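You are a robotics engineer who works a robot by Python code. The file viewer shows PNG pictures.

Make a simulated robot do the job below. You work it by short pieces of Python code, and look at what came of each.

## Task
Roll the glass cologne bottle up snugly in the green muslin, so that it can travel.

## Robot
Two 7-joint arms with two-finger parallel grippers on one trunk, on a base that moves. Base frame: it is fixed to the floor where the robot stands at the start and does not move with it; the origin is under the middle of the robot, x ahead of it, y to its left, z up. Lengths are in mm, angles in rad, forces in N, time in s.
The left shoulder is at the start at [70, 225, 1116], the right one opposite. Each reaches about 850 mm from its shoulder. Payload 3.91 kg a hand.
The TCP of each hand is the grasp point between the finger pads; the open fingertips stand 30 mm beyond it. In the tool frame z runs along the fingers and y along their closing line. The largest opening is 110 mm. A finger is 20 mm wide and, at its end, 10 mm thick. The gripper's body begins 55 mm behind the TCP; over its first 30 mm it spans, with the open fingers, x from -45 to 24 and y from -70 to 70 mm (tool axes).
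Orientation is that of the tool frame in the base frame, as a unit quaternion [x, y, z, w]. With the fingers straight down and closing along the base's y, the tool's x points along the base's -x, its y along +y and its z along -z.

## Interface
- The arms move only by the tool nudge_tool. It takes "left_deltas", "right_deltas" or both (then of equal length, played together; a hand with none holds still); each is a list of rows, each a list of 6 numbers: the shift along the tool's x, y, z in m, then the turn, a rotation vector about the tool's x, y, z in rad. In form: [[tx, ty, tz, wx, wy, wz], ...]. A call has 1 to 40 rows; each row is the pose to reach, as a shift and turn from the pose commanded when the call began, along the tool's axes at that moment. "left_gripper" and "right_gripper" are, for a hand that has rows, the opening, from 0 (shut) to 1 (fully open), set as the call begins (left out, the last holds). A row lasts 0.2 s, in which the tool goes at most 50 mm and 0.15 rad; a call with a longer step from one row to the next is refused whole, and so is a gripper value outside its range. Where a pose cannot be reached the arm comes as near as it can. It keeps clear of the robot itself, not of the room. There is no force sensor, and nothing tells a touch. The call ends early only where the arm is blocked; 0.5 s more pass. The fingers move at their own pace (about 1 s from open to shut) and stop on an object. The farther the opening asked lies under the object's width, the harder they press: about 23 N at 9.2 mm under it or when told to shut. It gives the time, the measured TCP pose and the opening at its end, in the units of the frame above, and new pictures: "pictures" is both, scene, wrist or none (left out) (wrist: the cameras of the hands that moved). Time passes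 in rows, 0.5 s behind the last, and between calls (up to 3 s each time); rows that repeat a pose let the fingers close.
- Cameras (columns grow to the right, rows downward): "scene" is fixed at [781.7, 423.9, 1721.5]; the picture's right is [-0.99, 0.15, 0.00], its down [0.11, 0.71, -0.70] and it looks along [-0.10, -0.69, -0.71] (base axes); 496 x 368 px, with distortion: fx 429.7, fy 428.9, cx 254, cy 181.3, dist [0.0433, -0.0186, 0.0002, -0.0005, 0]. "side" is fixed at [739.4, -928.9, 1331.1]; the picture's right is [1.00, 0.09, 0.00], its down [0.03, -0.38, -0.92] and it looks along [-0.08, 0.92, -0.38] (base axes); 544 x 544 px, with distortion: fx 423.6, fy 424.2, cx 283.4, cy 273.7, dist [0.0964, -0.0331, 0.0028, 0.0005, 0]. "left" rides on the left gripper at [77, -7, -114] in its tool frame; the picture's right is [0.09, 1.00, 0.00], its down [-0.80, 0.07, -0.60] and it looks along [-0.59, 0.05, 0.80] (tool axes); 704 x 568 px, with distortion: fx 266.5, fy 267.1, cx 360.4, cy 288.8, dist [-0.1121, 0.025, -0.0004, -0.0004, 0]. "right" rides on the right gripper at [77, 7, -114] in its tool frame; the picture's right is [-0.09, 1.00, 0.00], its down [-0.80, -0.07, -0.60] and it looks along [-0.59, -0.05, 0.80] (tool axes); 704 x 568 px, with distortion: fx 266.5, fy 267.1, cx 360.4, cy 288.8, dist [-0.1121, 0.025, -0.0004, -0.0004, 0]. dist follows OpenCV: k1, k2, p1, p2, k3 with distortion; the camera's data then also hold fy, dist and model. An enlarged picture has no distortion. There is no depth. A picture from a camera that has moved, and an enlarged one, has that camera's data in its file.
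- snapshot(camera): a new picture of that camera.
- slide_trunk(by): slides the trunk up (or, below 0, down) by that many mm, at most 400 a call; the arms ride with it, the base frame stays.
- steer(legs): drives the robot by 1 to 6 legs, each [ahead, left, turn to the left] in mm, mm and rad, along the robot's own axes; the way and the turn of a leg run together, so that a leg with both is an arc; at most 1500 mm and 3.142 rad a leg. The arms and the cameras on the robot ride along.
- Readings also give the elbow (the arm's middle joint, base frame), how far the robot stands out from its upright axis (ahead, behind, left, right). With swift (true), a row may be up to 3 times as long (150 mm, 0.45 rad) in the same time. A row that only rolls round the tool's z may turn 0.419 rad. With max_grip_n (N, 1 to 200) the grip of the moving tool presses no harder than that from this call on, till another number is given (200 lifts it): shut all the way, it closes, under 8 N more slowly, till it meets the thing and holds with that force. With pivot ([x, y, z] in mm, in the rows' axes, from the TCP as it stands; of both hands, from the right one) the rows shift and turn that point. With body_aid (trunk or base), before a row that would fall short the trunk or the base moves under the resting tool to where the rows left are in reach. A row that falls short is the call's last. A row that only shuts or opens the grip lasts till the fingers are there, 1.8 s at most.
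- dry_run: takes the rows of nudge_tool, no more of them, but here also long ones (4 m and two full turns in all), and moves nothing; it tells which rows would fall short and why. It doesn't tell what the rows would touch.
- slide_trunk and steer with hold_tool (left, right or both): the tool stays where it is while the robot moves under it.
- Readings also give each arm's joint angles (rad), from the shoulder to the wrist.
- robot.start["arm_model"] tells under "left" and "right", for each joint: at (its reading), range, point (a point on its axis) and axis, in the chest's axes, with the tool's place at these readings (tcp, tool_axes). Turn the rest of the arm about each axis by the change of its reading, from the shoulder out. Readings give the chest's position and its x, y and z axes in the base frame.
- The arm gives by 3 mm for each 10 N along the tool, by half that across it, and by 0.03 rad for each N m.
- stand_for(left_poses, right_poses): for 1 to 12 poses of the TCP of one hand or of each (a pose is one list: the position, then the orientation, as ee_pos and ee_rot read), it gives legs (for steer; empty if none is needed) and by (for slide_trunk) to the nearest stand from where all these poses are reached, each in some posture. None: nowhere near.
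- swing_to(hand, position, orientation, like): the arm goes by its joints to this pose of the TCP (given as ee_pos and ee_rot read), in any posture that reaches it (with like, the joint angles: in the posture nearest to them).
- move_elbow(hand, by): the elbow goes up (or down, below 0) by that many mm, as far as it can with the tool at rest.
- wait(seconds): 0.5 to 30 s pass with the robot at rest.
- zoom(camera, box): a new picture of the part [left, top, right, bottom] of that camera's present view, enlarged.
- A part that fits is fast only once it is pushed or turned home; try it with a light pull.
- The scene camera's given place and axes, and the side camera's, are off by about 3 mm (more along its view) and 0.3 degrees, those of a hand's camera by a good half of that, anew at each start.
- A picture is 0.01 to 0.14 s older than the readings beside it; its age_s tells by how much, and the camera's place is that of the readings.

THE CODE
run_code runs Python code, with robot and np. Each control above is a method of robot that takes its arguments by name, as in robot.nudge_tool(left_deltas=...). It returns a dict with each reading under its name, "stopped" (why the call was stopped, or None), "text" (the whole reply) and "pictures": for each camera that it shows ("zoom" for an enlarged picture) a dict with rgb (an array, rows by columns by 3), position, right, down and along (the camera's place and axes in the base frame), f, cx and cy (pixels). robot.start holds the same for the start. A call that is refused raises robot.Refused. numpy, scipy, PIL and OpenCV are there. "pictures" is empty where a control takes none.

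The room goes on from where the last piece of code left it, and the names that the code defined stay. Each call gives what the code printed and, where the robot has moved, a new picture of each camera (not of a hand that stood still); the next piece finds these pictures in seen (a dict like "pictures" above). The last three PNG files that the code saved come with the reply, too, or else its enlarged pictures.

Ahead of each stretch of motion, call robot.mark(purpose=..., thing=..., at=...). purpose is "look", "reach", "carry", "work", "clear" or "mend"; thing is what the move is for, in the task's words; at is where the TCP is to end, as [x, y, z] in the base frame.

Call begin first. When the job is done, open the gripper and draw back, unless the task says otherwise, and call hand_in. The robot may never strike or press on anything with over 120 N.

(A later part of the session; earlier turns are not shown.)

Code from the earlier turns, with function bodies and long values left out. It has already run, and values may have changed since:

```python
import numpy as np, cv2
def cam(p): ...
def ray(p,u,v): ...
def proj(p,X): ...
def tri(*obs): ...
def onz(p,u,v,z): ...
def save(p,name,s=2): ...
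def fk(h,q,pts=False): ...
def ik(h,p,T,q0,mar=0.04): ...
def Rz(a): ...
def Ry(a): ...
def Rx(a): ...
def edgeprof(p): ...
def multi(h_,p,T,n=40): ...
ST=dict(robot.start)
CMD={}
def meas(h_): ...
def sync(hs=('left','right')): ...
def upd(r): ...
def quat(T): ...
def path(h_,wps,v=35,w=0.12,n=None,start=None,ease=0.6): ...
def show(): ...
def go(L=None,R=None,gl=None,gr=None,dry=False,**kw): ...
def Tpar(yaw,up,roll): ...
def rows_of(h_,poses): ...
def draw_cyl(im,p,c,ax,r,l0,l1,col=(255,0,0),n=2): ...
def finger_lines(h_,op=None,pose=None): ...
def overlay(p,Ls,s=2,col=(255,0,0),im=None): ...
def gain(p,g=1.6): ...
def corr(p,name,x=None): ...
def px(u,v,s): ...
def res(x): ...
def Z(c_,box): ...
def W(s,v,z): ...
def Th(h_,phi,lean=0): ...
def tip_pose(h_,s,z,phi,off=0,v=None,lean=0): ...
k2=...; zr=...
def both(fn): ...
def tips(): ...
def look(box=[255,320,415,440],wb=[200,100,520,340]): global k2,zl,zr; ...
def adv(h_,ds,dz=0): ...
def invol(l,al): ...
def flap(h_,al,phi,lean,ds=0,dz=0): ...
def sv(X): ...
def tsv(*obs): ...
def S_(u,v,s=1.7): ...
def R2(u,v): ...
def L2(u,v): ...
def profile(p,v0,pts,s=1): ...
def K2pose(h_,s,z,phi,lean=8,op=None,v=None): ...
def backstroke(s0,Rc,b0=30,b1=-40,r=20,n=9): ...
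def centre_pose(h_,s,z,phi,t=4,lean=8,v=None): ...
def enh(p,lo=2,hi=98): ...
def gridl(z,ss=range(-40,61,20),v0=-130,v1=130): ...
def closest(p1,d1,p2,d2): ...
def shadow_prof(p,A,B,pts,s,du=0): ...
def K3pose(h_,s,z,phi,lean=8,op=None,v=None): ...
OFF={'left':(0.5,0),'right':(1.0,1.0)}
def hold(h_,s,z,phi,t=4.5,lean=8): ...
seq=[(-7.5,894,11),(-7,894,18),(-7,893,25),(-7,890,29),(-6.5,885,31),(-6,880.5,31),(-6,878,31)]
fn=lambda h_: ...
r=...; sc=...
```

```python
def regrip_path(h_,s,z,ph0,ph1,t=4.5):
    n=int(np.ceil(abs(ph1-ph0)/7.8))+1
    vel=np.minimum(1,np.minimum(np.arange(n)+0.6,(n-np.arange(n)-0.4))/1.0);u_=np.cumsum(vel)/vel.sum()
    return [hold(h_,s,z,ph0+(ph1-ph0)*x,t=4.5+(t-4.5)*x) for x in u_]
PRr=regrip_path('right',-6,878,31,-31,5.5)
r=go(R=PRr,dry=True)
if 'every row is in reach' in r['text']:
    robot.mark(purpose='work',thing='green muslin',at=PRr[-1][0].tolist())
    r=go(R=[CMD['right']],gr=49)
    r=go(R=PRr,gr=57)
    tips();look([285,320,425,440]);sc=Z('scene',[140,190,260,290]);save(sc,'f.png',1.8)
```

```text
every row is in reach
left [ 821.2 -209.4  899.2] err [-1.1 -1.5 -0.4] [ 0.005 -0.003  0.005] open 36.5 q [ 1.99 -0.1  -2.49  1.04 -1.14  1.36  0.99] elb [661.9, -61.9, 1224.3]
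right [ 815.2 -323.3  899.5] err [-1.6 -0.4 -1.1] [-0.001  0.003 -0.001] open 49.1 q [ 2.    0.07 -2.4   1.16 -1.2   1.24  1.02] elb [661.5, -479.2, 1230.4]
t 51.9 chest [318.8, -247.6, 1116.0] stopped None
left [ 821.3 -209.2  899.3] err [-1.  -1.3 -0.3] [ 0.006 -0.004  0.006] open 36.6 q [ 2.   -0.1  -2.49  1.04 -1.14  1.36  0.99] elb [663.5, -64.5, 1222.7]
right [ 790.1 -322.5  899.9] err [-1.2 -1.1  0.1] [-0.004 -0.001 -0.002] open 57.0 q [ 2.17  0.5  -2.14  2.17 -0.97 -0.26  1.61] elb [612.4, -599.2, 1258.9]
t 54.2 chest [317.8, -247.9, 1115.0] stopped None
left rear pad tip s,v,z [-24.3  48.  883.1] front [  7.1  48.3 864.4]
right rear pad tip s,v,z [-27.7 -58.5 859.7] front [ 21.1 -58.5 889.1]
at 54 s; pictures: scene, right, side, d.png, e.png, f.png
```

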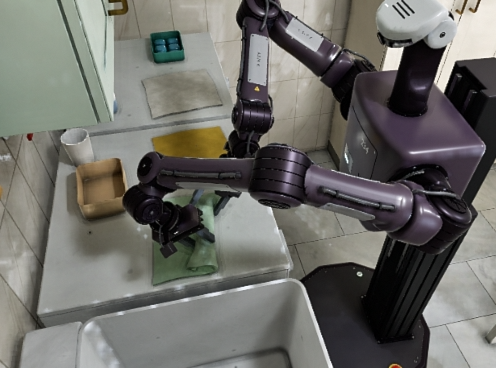

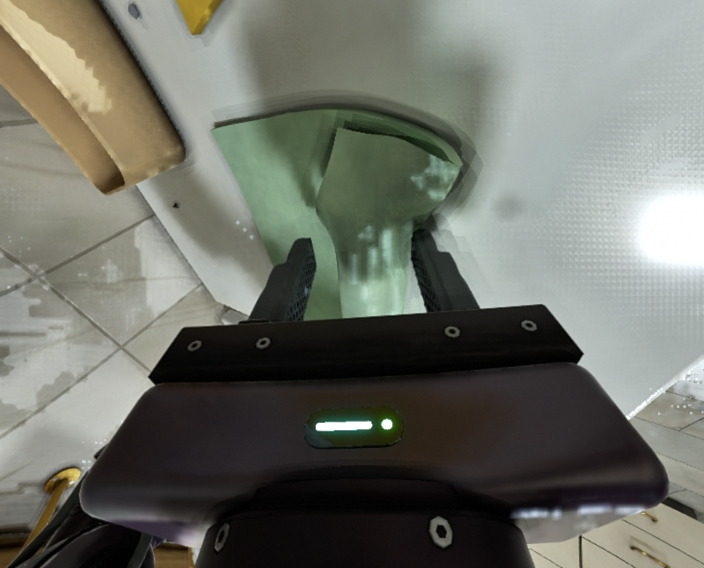

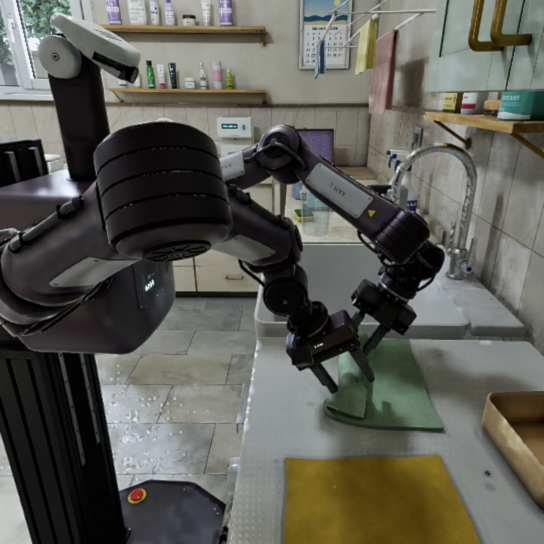

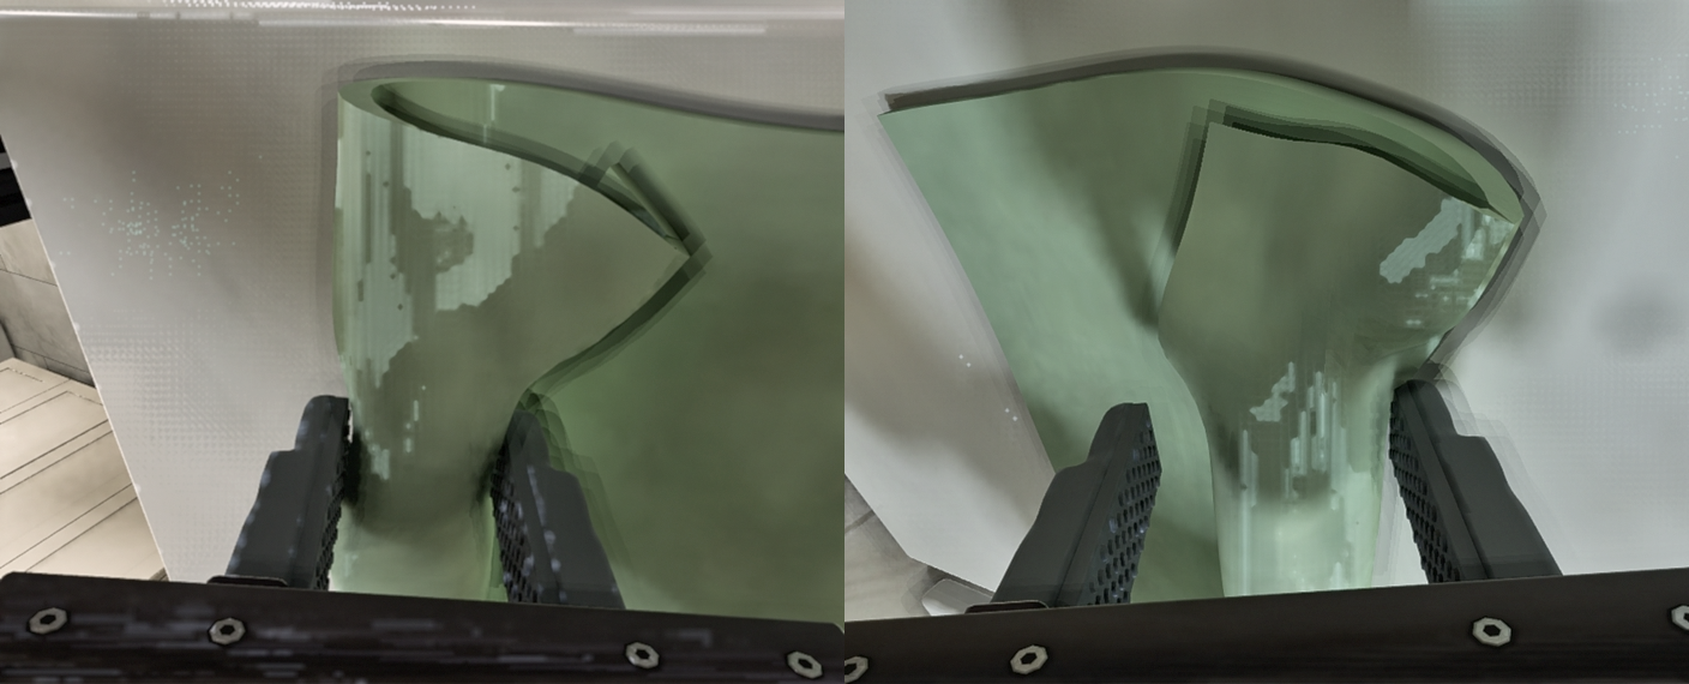

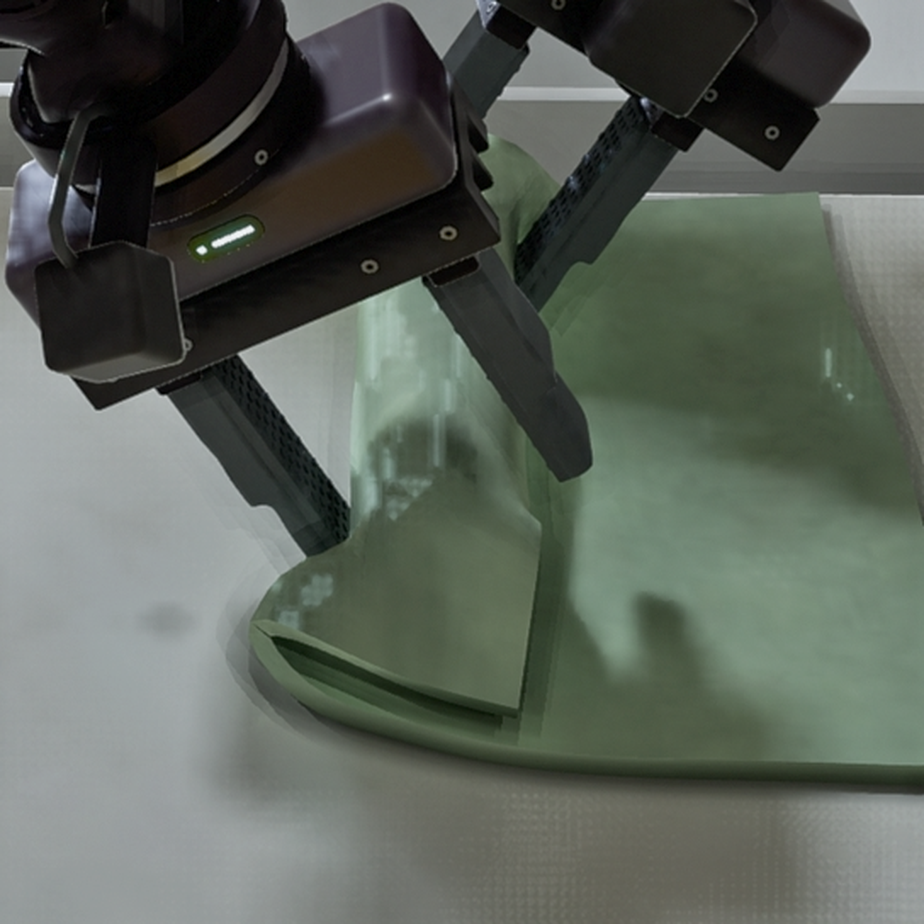

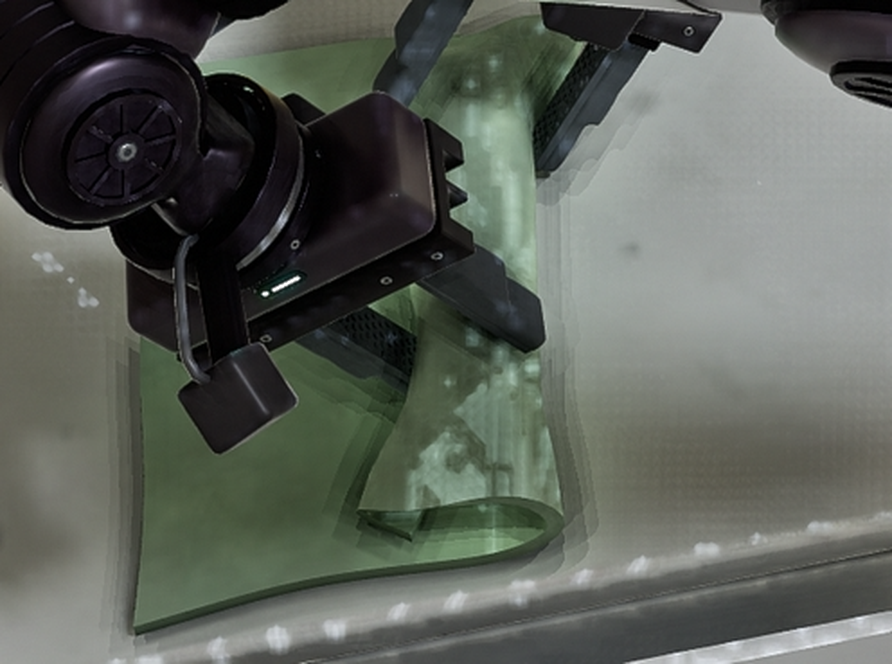

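```python
print('right corner',tsv(S_(517,710),R2(1210,122)))
print('right rear',tsv(S_(252,622),R2(1520,222)))
print('edge kink',tsv(S_(541,523),R2(1160,340)))
print('far right',sv(onz(zr,*px(878-844,115,1.2),856)),'far left',sv(onz(k2,*px(819,194,1.7),856)))
for u,v in [(358,310),(353,400),(351,480),(350,535)]: print('rear side',sv(onz(k2,*px(u,v,1.7),872)))
for u,v in [(518,360),(523,430),(528,490)]: print('front side',sv(onz(k2,*px(u,v,1.7),875)))
k3=Z('side',[315,355,405,435]);save(gain(k3,1.5),'e.png',1.8)
zr3=Z('right',[290,100,480,325]);save(gain(zr3,1.4),'d.png',1.5)
k4=Z('scene',[175,185,245,237]);save(gain(k4,1.4),'f.png',1.8)
```

```text
right corner (array([  10.2, -125. ,  863.1]), [1.0, 1.0])
right rear (array([ -54.5, -115.6,  873.8]), [1.9, 1.9])
edge kink (array([ 15.1, -87.2, 887.3]), [2.1, 2.1])
far right [ 132.  -122.2  856. ] far left [113.2 137.6 856. ]
rear side [-30.5  26.6 872. ]
rear side [-30.9 -17.3 872. ]
rear side [-30.6 -52.9 872. ]
rear side [-30.2 -75.6 872. ]
front side [ 13.8   3.6 875. ]
front side [ 14.2 -28.7 875. ]
front side [ 14.7 -54.6 875. ]
at 54 s; pictures: e.png, d.png, f.png
```

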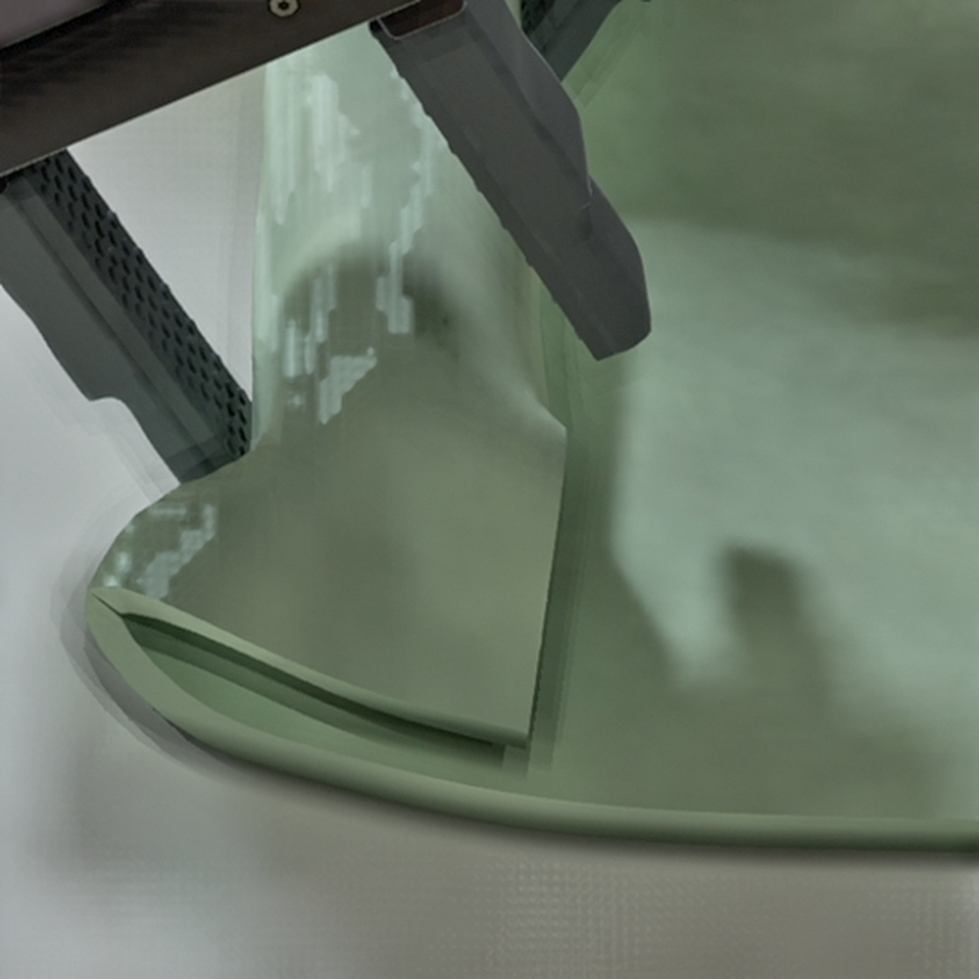

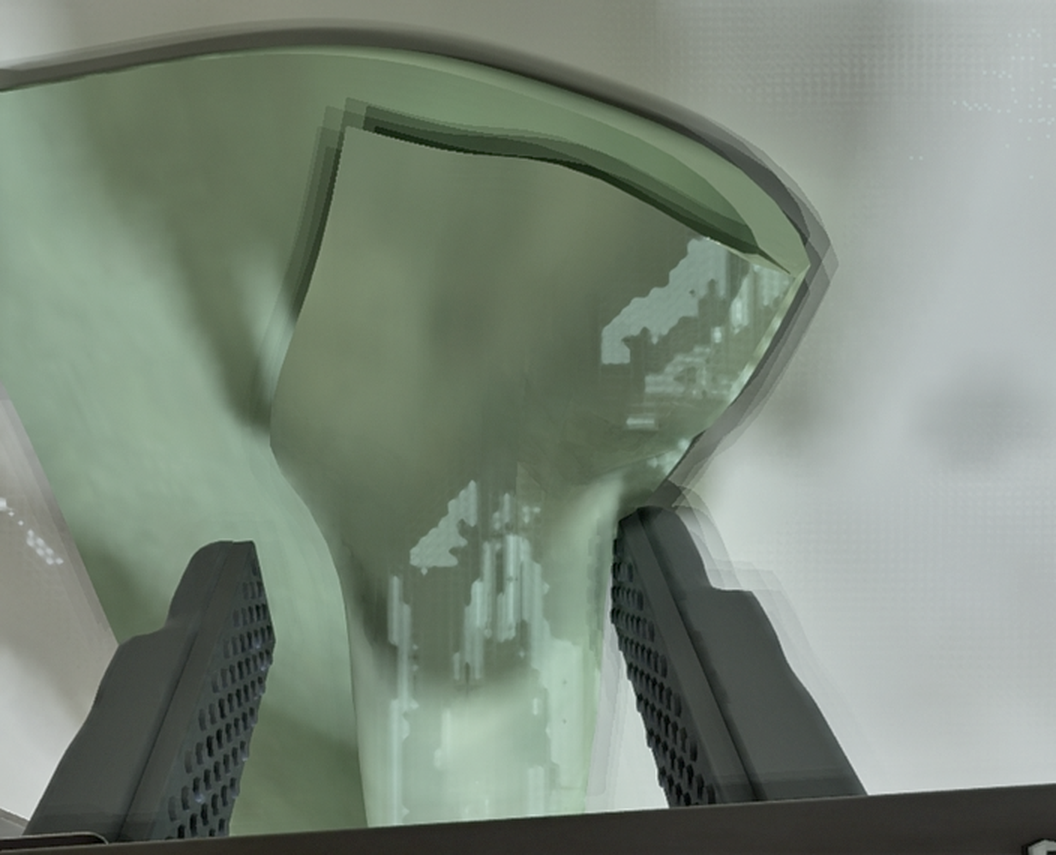

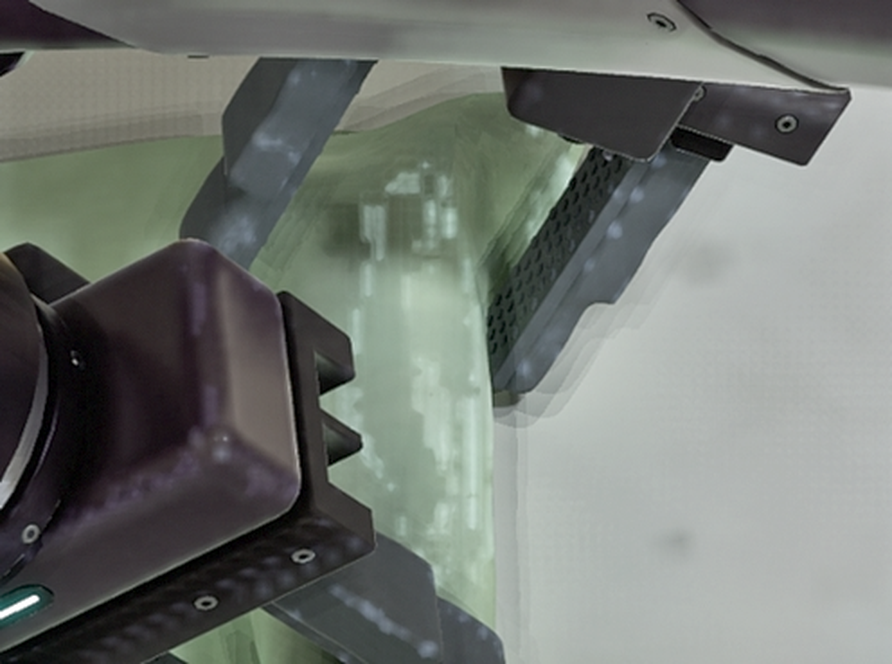

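```python
robot.mark(purpose='mend',thing='green muslin',at=hold('right',-6,878,31)[0].tolist())
r=go(R=[hold('right',-6,878,-31,t=7)],gr=20,max_grip_n=6)
if ST['right_opening']>43:
    r=go(R=[CMD['right']],gr=20)
seq=[(-6,880,-28),(-6,883,-22),(-6,886,-15),(-6,888,-8),(-6,889.5,-1),(-6,890,6),(-6,890,13),(-6,890,20),(-6,890,26),(-6,889,30),(-6,888,31)]
PL=[hold('left',s_,z_,31) for s_,z_,ph in seq];PR=[hold('right',s_,z_,ph,t=7) for s_,z_,ph in seq]
r=go(L=PL,R=PR,dry=True)
if 'every row is in reach' in r['text'] and ST['right_opening']<45:
    r=go(L=PL,R=PR)
tips();look([285,320,425,440]);sc=Z('scene',[140,190,260,290]);save(sc,'f.png',1.8)
```

```text
left [ 821.4 -209.2  899.3] err [-0.9 -1.3 -0.3] [ 0.006 -0.004  0.006] open 36.6 q [ 2.   -0.1  -2.49  1.04 -1.14  1.36  0.99] elb [663.5, -64.5, 1222.7]
right [ 789.8 -321.9  897.9] err [-2.3 -0.7 -0.6] [ 0.001  0.004 -0.004] open 43.0 q [ 2.16  0.5  -2.14  2.16 -0.97 -0.26  1.61] elb [613.9, -599.4, 1257.9]
t 55.6 chest [317.9, -248.1, 1115.0] stopped None
every row is in reach
left [ 821.5 -209.1  909.5] err [-0.8 -1.2 -0.1] [ 0.007 -0.003  0.003] open 36.5 q [ 2.02 -0.11 -2.5   1.05 -1.14  1.38  0.98] elb [657.3, -65.9, 1230.2]
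right [ 814.9 -323.7  909.5] err [-0.6 -1.2  1. ] [ 0.001  0.002 -0.003] open 25.5 q [ 2.    0.06 -2.38  1.13 -1.28  1.25  0.95] elb [662.2, -475.7, 1228.0]
t 58.4 chest [317.2, -248.6, 1117.6] stopped None
left rear pad tip s,v,z [-24.1  48.2 893.3] front [  7.2  48.4 874.6]
right rear pad tip s,v,z [-20.1 -58.2 890.7] front [  1.7 -58.3 877.5]
at 58 s; pictures: scene, right, left, side, d.png, e.png, f.png
```

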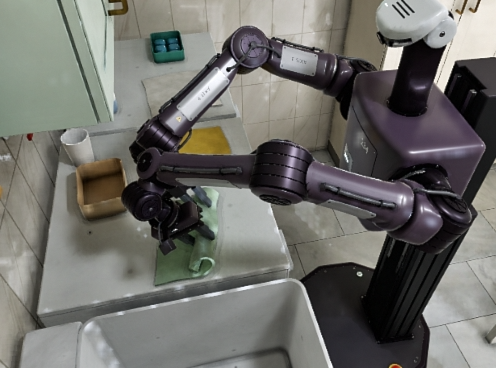

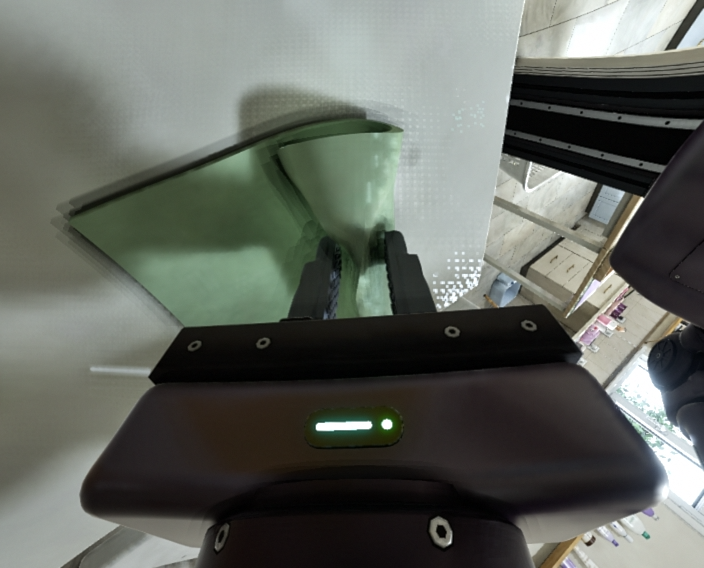

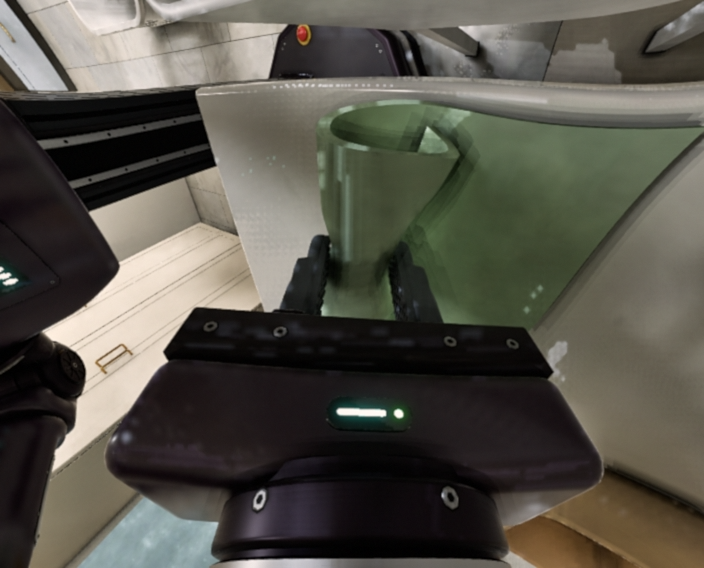

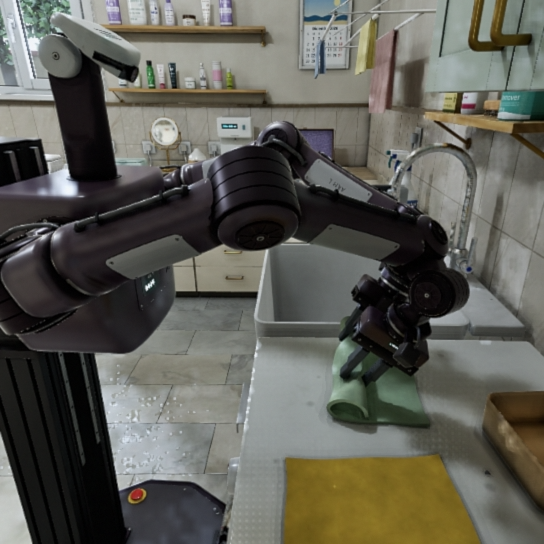

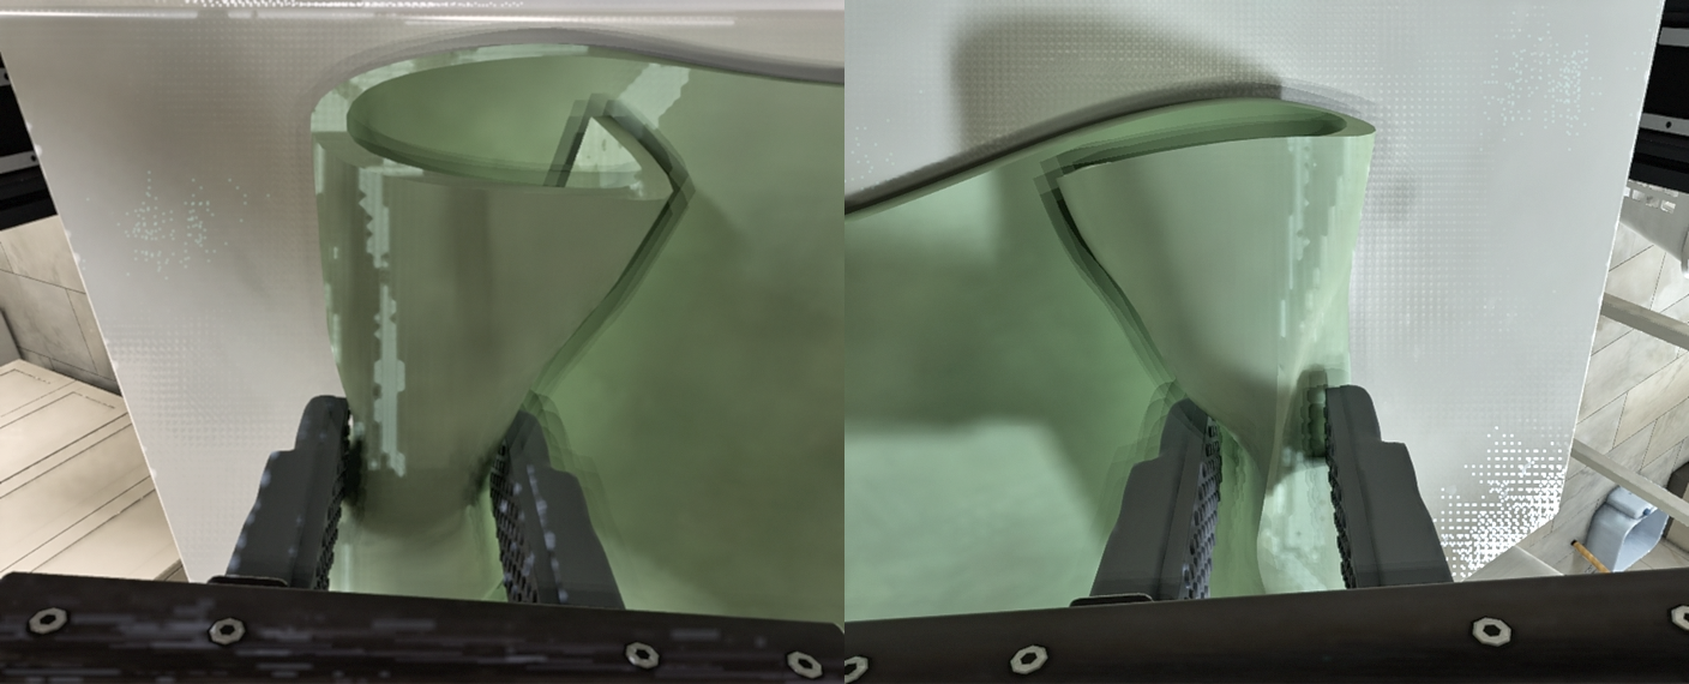

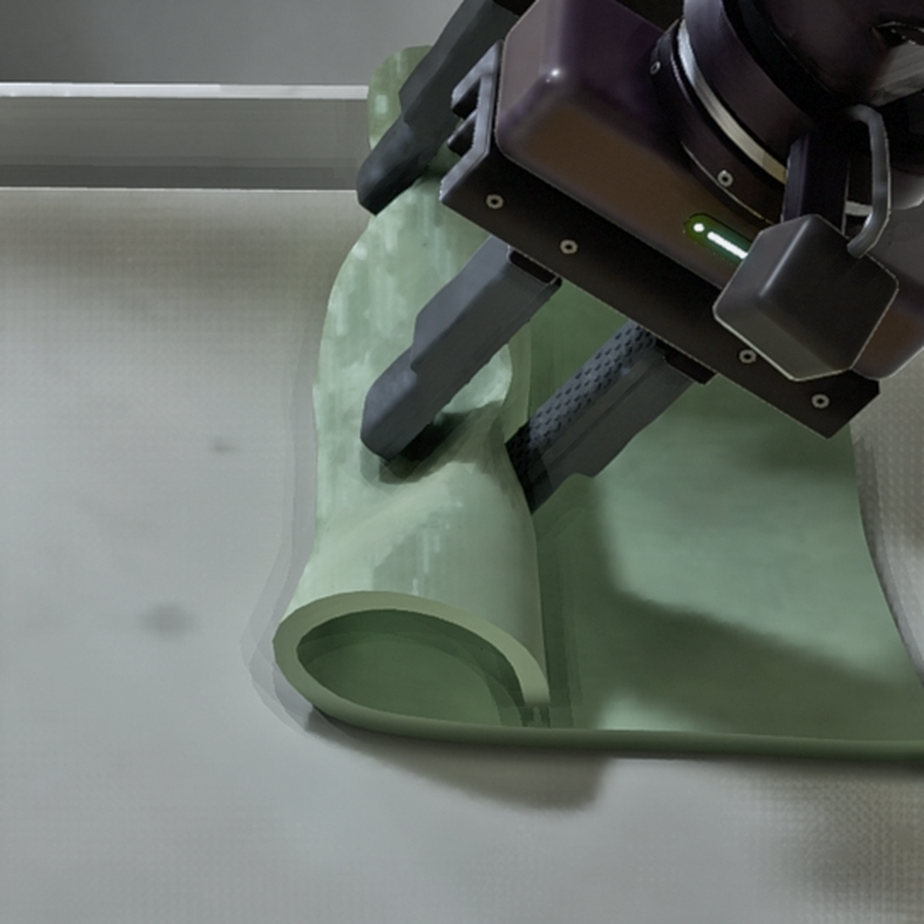

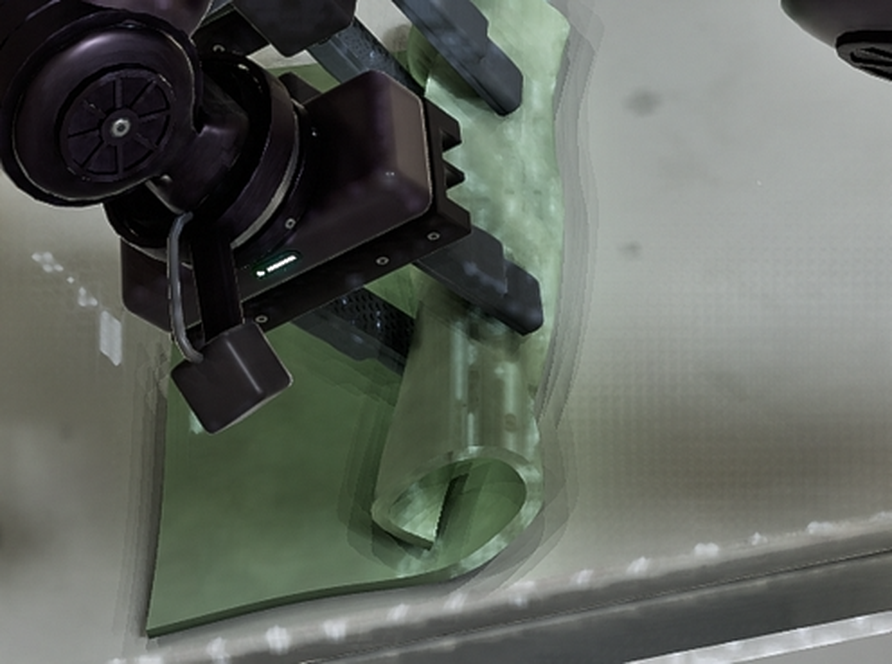

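```python
robot.mark(purpose='mend',thing='glass cologne bottle',at=hold('left',-6,877,31)[0].tolist())
PL=[hold('left',-6,z_,31) for z_ in (888,887.5,886,882,878.5,877)]
r=go(L=PL,R=[CMD['right']]*6,gr=66)
tips();look([285,320,425,440]);sc=Z('scene',[140,190,260,290]);save(sc,'f.png',1.8)
```

```text
left [ 820.2 -210.8  899.8] err [-2.1 -2.9  1.2] [ 0.004 -0.004  0.002] open 36.2 q [ 1.99 -0.1  -2.49  1.04 -1.14  1.36  0.99] elb [662.7, -62.8, 1222.5]
right [ 814.8 -323.5  906.8] err [-0.7 -1.  -1.7] [ 0.003  0.004 -0.002] open 65.7 q [ 2.    0.06 -2.38  1.13 -1.28  1.25  0.95] elb [663.5, -476.1, 1227.9]
t 60.8 chest [317.3, -248.4, 1117.6] stopped None
left rear pad tip s,v,z [-25.2  46.4 883.5] front [  5.9  46.5 865. ]
right rear pad tip s,v,z [-37.4 -58.  898.4] front [ 18.8 -58.  864.4]
at 61 s; pictures: scene, right, left, side, d.png, e.png, f.png
```

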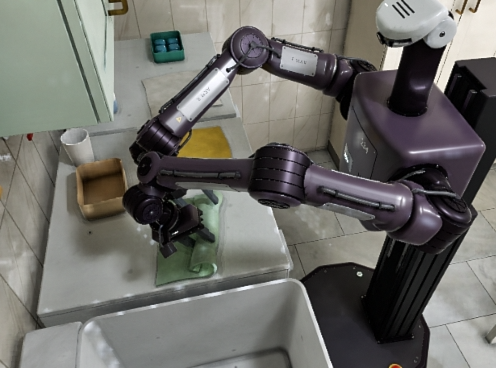

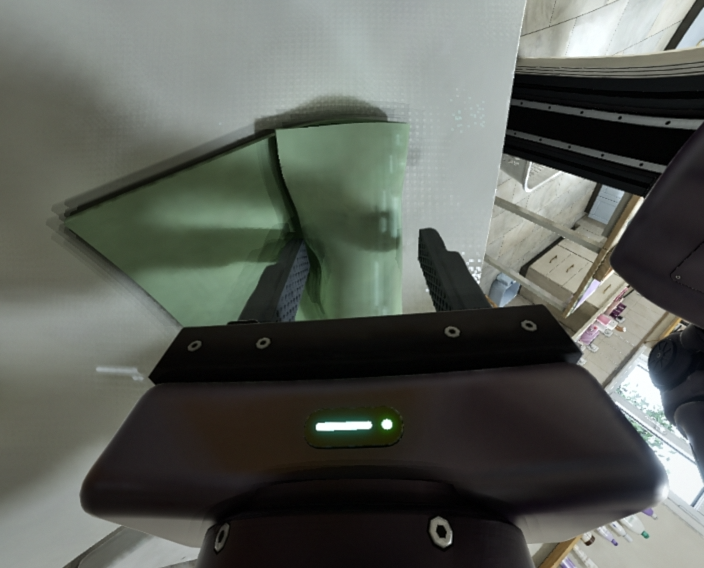

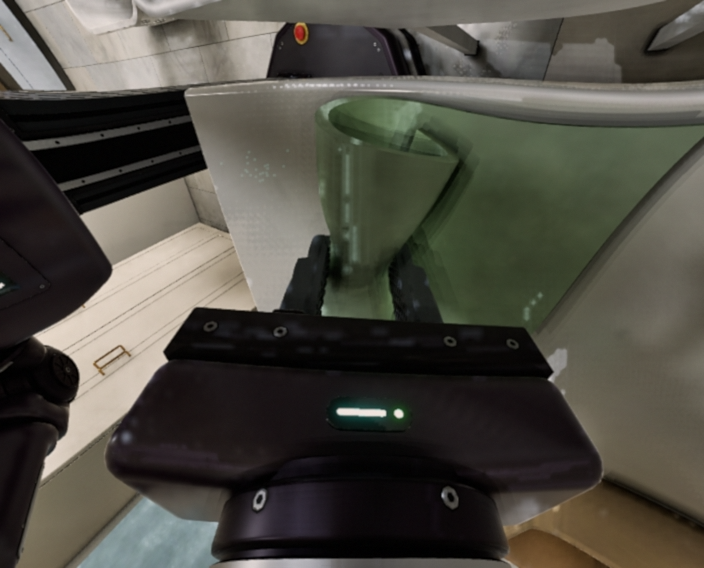

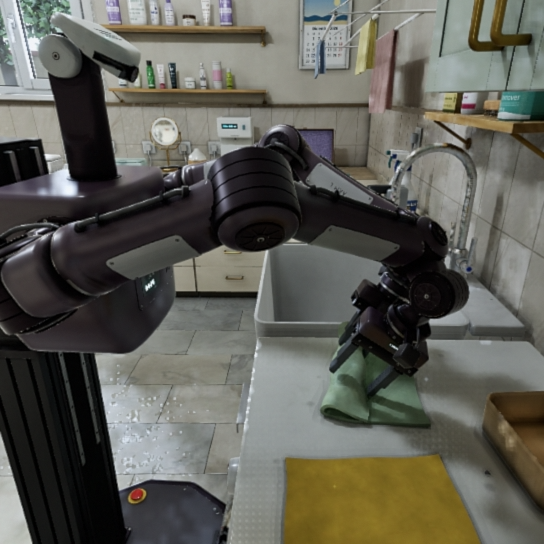

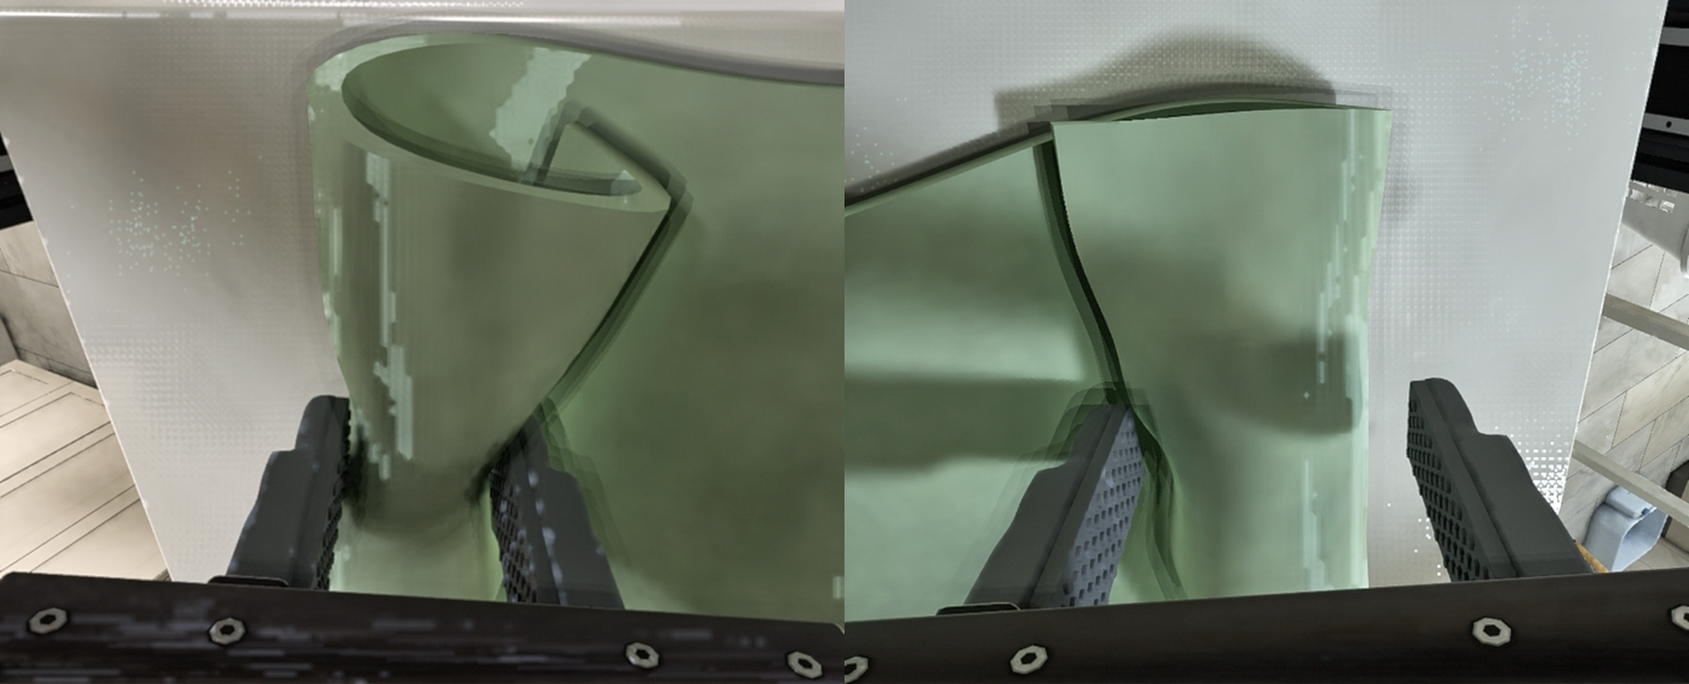

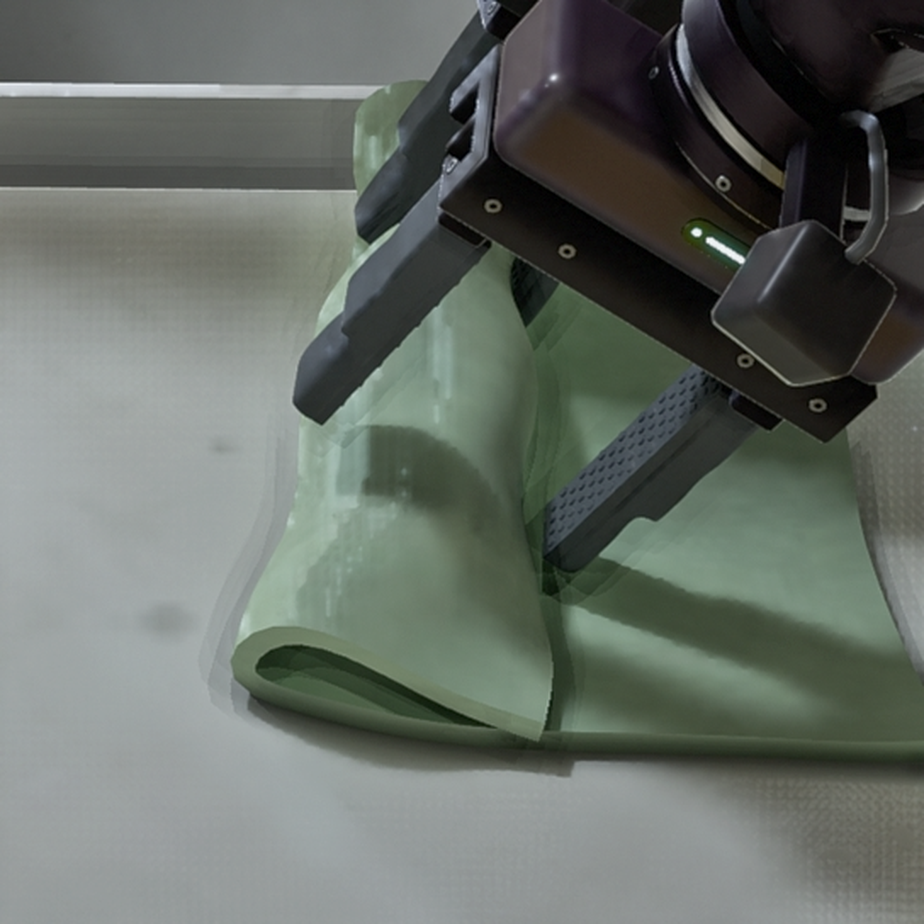

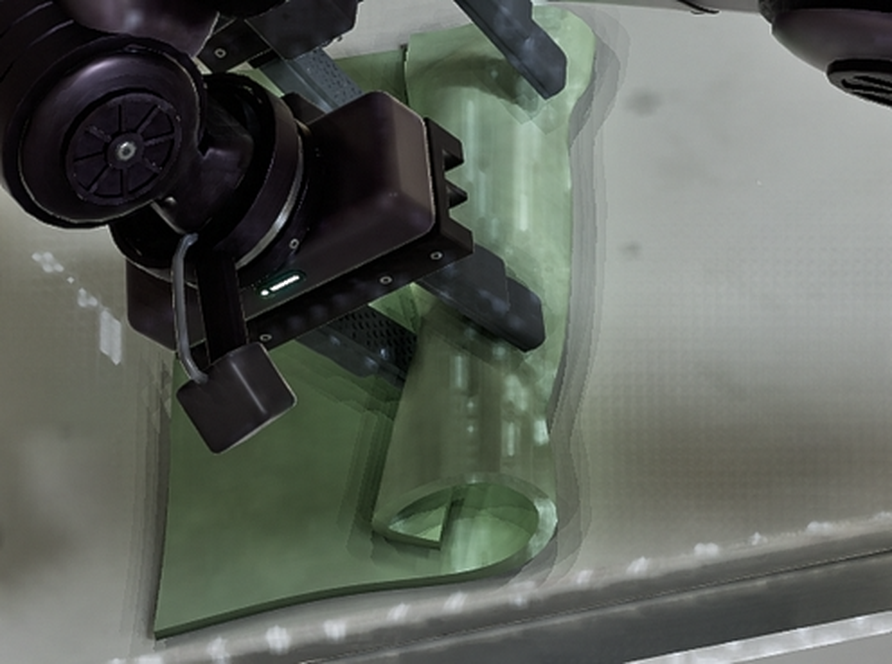

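```python
print('right corner',tsv(S_(543,738),R2(1053,122)))
print('right rear',tsv(S_(231,665),R2(1391,112)))
print('far right',sv(onz(corr(seen['right'],'right'),66,215,856)),'far left',sv(onz(sc,*px(155,634,1.8),856)))
print('left corner',tsv((sc,*px(441,549,1.8)),L2(574,120)))
print('left crease',tsv((sc,*px(372,527,1.8)),L2(671,203)))
for u,v in [(330,295),(305,350),(298,440),(295,510),(275,560),(245,620)]: print('rear side',sv(onz(k2,*px(u,v,1.7),868)))
for u,v in [(512,280),(535,380),(530,440),(521,490),(530,560),(550,660)]: print('front side',sv(onz(k2,*px(u,v,1.7),868)))
for u,v in [(556,515),(548,440),(562,370),(570,260),(570,160),(590,80)]: print('rear scene',sv(onz(sc,*px(u,v,1.8),866)))
pr,Tr=meas('right')
print('shadow prof');print(shadow_prof(k2,pr+Tr@[-10,33,30.],pr+Tr@[-10,33,-30.],[(370,427),(400,426),(430,434),(455,448),(478,468),(497,495)],1.7))
print(shadow_prof(zr,pr+Tr@[-10,33,30.],pr+Tr@[-10,33,-30.],[(1350,430),(1310,434),(1270,428),(1240,418),(1210,398),(1185,375)],1.2,844))
k3=Z('side',[310,345,400,435]);save(gain(k3,1.5),'e.png',1.8)
zr3=Z('right',[260,100,450,325]);save(gain(zr3,1.4),'d.png',1.5)
```

```text
right corner (array([  17. , -128.5,  859.5]), [0.0, 0.0])
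right rear (array([ -58.1, -117.7,  864.4]), [1.4, 1.4])
far right [ 111.8 -119.2  856. ] far left [105.5 143.6 856. ]
left corner (array([  8. , 117.8, 853.7]), [0.1, 0.1])
left crease (array([ 31.7, 109.7, 858.8]), [0.0, 0.0])
rear side [-38.8  39.3 868. ]
rear side [-44.9  10.4 868. ]
rear side [-45. -32. 868.]
rear side [-44.5 -62.1 868. ]
rear side [-48.6 -83.1 868. ]
rear side [ -54.8 -106.9  868. ]
front side [ 13.9  54.9 868. ]
front side [ 19.   5. 868.]
front side [ 16.7 -23.2 868. ]
front side [ 13.7 -45.3 868. ]
front side [ 15.1 -73.9 868. ]
front side [  18.7 -111.   868. ]
rear scene [-33.2 115.8 866. ]
rear scene [-31.5  84.1 866. ]
rear scene [-37.6  53.9 866. ]
rear scene [-42.5   3.4 866. ]
rear scene [-44.5 -45.9 866. ]
rear scene [-54.  -86.9 866. ]
shadow prof
[[-2.650e+01 -5.540e+01  8.909e+02]
 [-1.900e+01 -5.900e+01  8.946e+02]
 [-1.150e+01 -6.310e+01  8.958e+02]
 [-5.200e+00 -6.680e+01  8.949e+02]
 [ 6.000e-01 -7.060e+01  8.922e+02]
 [ 5.600e+00 -7.430e+01  8.872e+02]]
[[-29.3 -54.2 889.1]
 [-14.5 -61.9 892.8]
 [ -4.2 -67.9 891.9]
 [  1.7 -71.7 889.1]
 [  5.1 -74.9 882.1]
 [  6.6 -77.3 873.3]]
at 61 s; pictures: e.png, d.png
```

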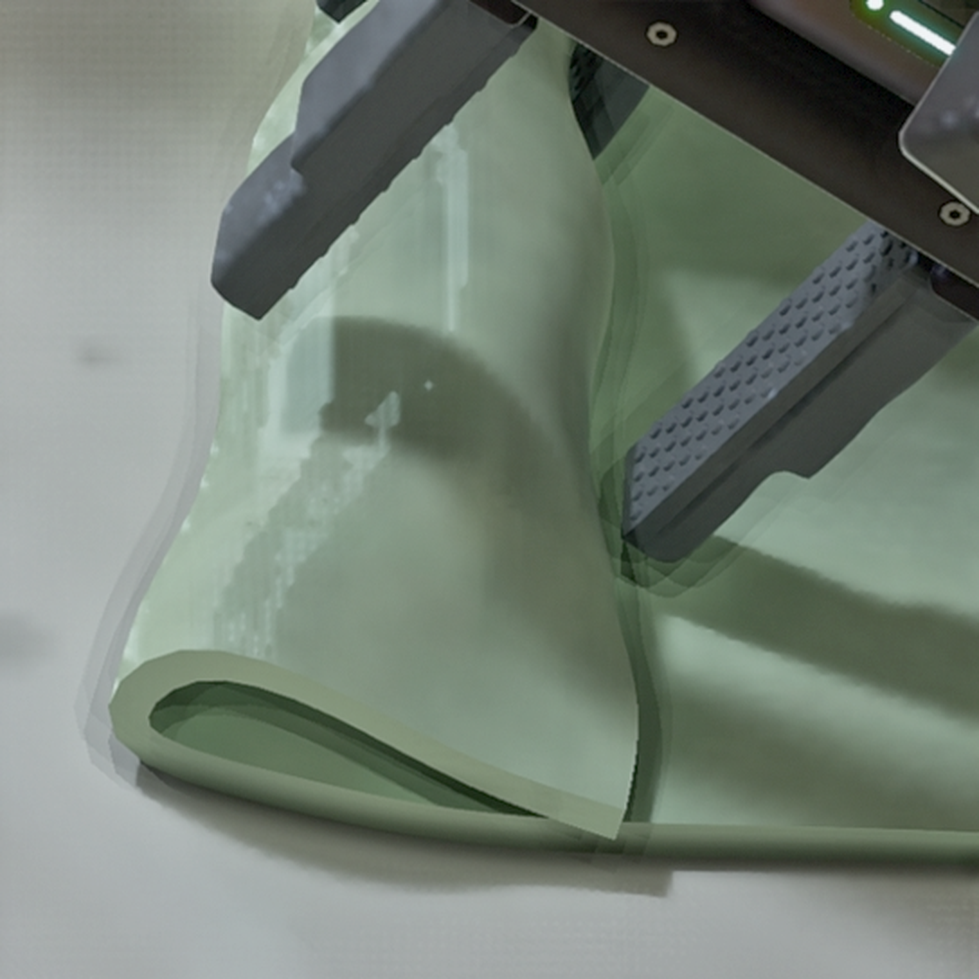

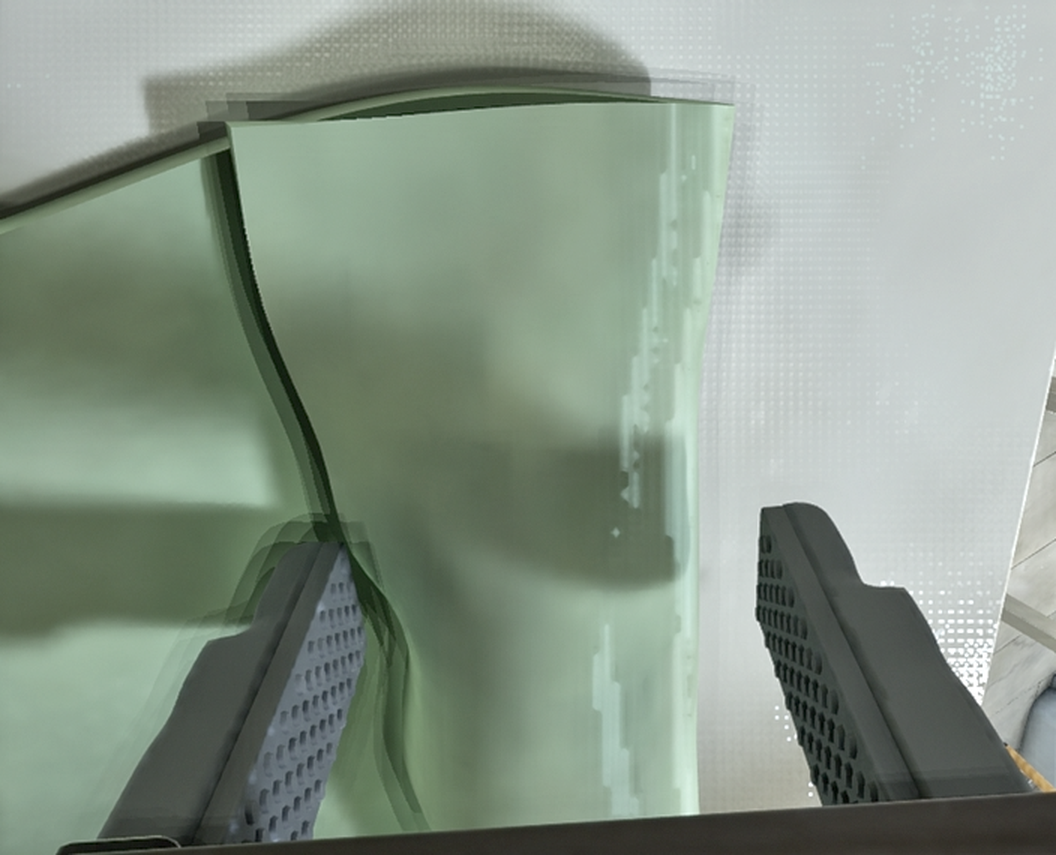

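```python
OP=74
rr=[(19.5,866,31),(19.5,868,27),(19.5,869,20),(19.5,869.5,12.5),(19,870,5),(18,870,-2.5),(15,870,-8),(10,870,-10),(4,870,-10),(-0.5,870,-10),(-2,870,-10)]
PR=[K3pose('right',s_+1,z_+0.5,ph,op=OP if i>1 else 66+4*i) for i,(s_,z_,ph) in enumerate(rr)]
ll=[(-6,877)]*5+[(-6,879),(-7,881),(-11,881.5),(-16,881),(-19,879.5),(-20,878.5)]
PL=[hold('left',s_,z_,31) for s_,z_ in ll]
r=go(L=PL,R=PR,dry=True)
if 'every row is in reach' in r['text']:
    robot.mark(purpose='mend',thing='green muslin',at=PR[-1][0].tolist())
    r=go(L=PL,R=PR,gr=OP)
    tips();look([275,320,415,440]);sc=Z('scene',[140,190,260,290]);save(sc,'f.png',1.8)
```

```text
every row is in reach
left [ 807.6 -209.6  900.8] err [-0.7 -2.4  0.7] [ 0.006 -0.002  0.005] open 36.2 q [ 2.   -0.04 -2.41  1.12 -1.18  1.28  1.  ] elb [659.9, -47.6, 1230.6]
right [ 764.  -320.9  892.2] err [-2.2 -0.  -1.1] [-0.004 -0.001 -0.002] open 73.9 q [ 2.1   0.53 -2.05  2.03 -1.05  0.14  1.52] elb [621.2, -610.8, 1241.9]
t 63.3 chest [317.0, -248.6, 1117.9] stopped None
left rear pad tip s,v,z [-37.9  46.9 884.6] front [ -6.8  47.1 866. ]
right rear pad tip s,v,z [-76.  -58.3 856.5] front [ -3.2 -58.3 869.4]
at 63 s; pictures: scene, right, left, side, d.png, e.png, f.png
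```

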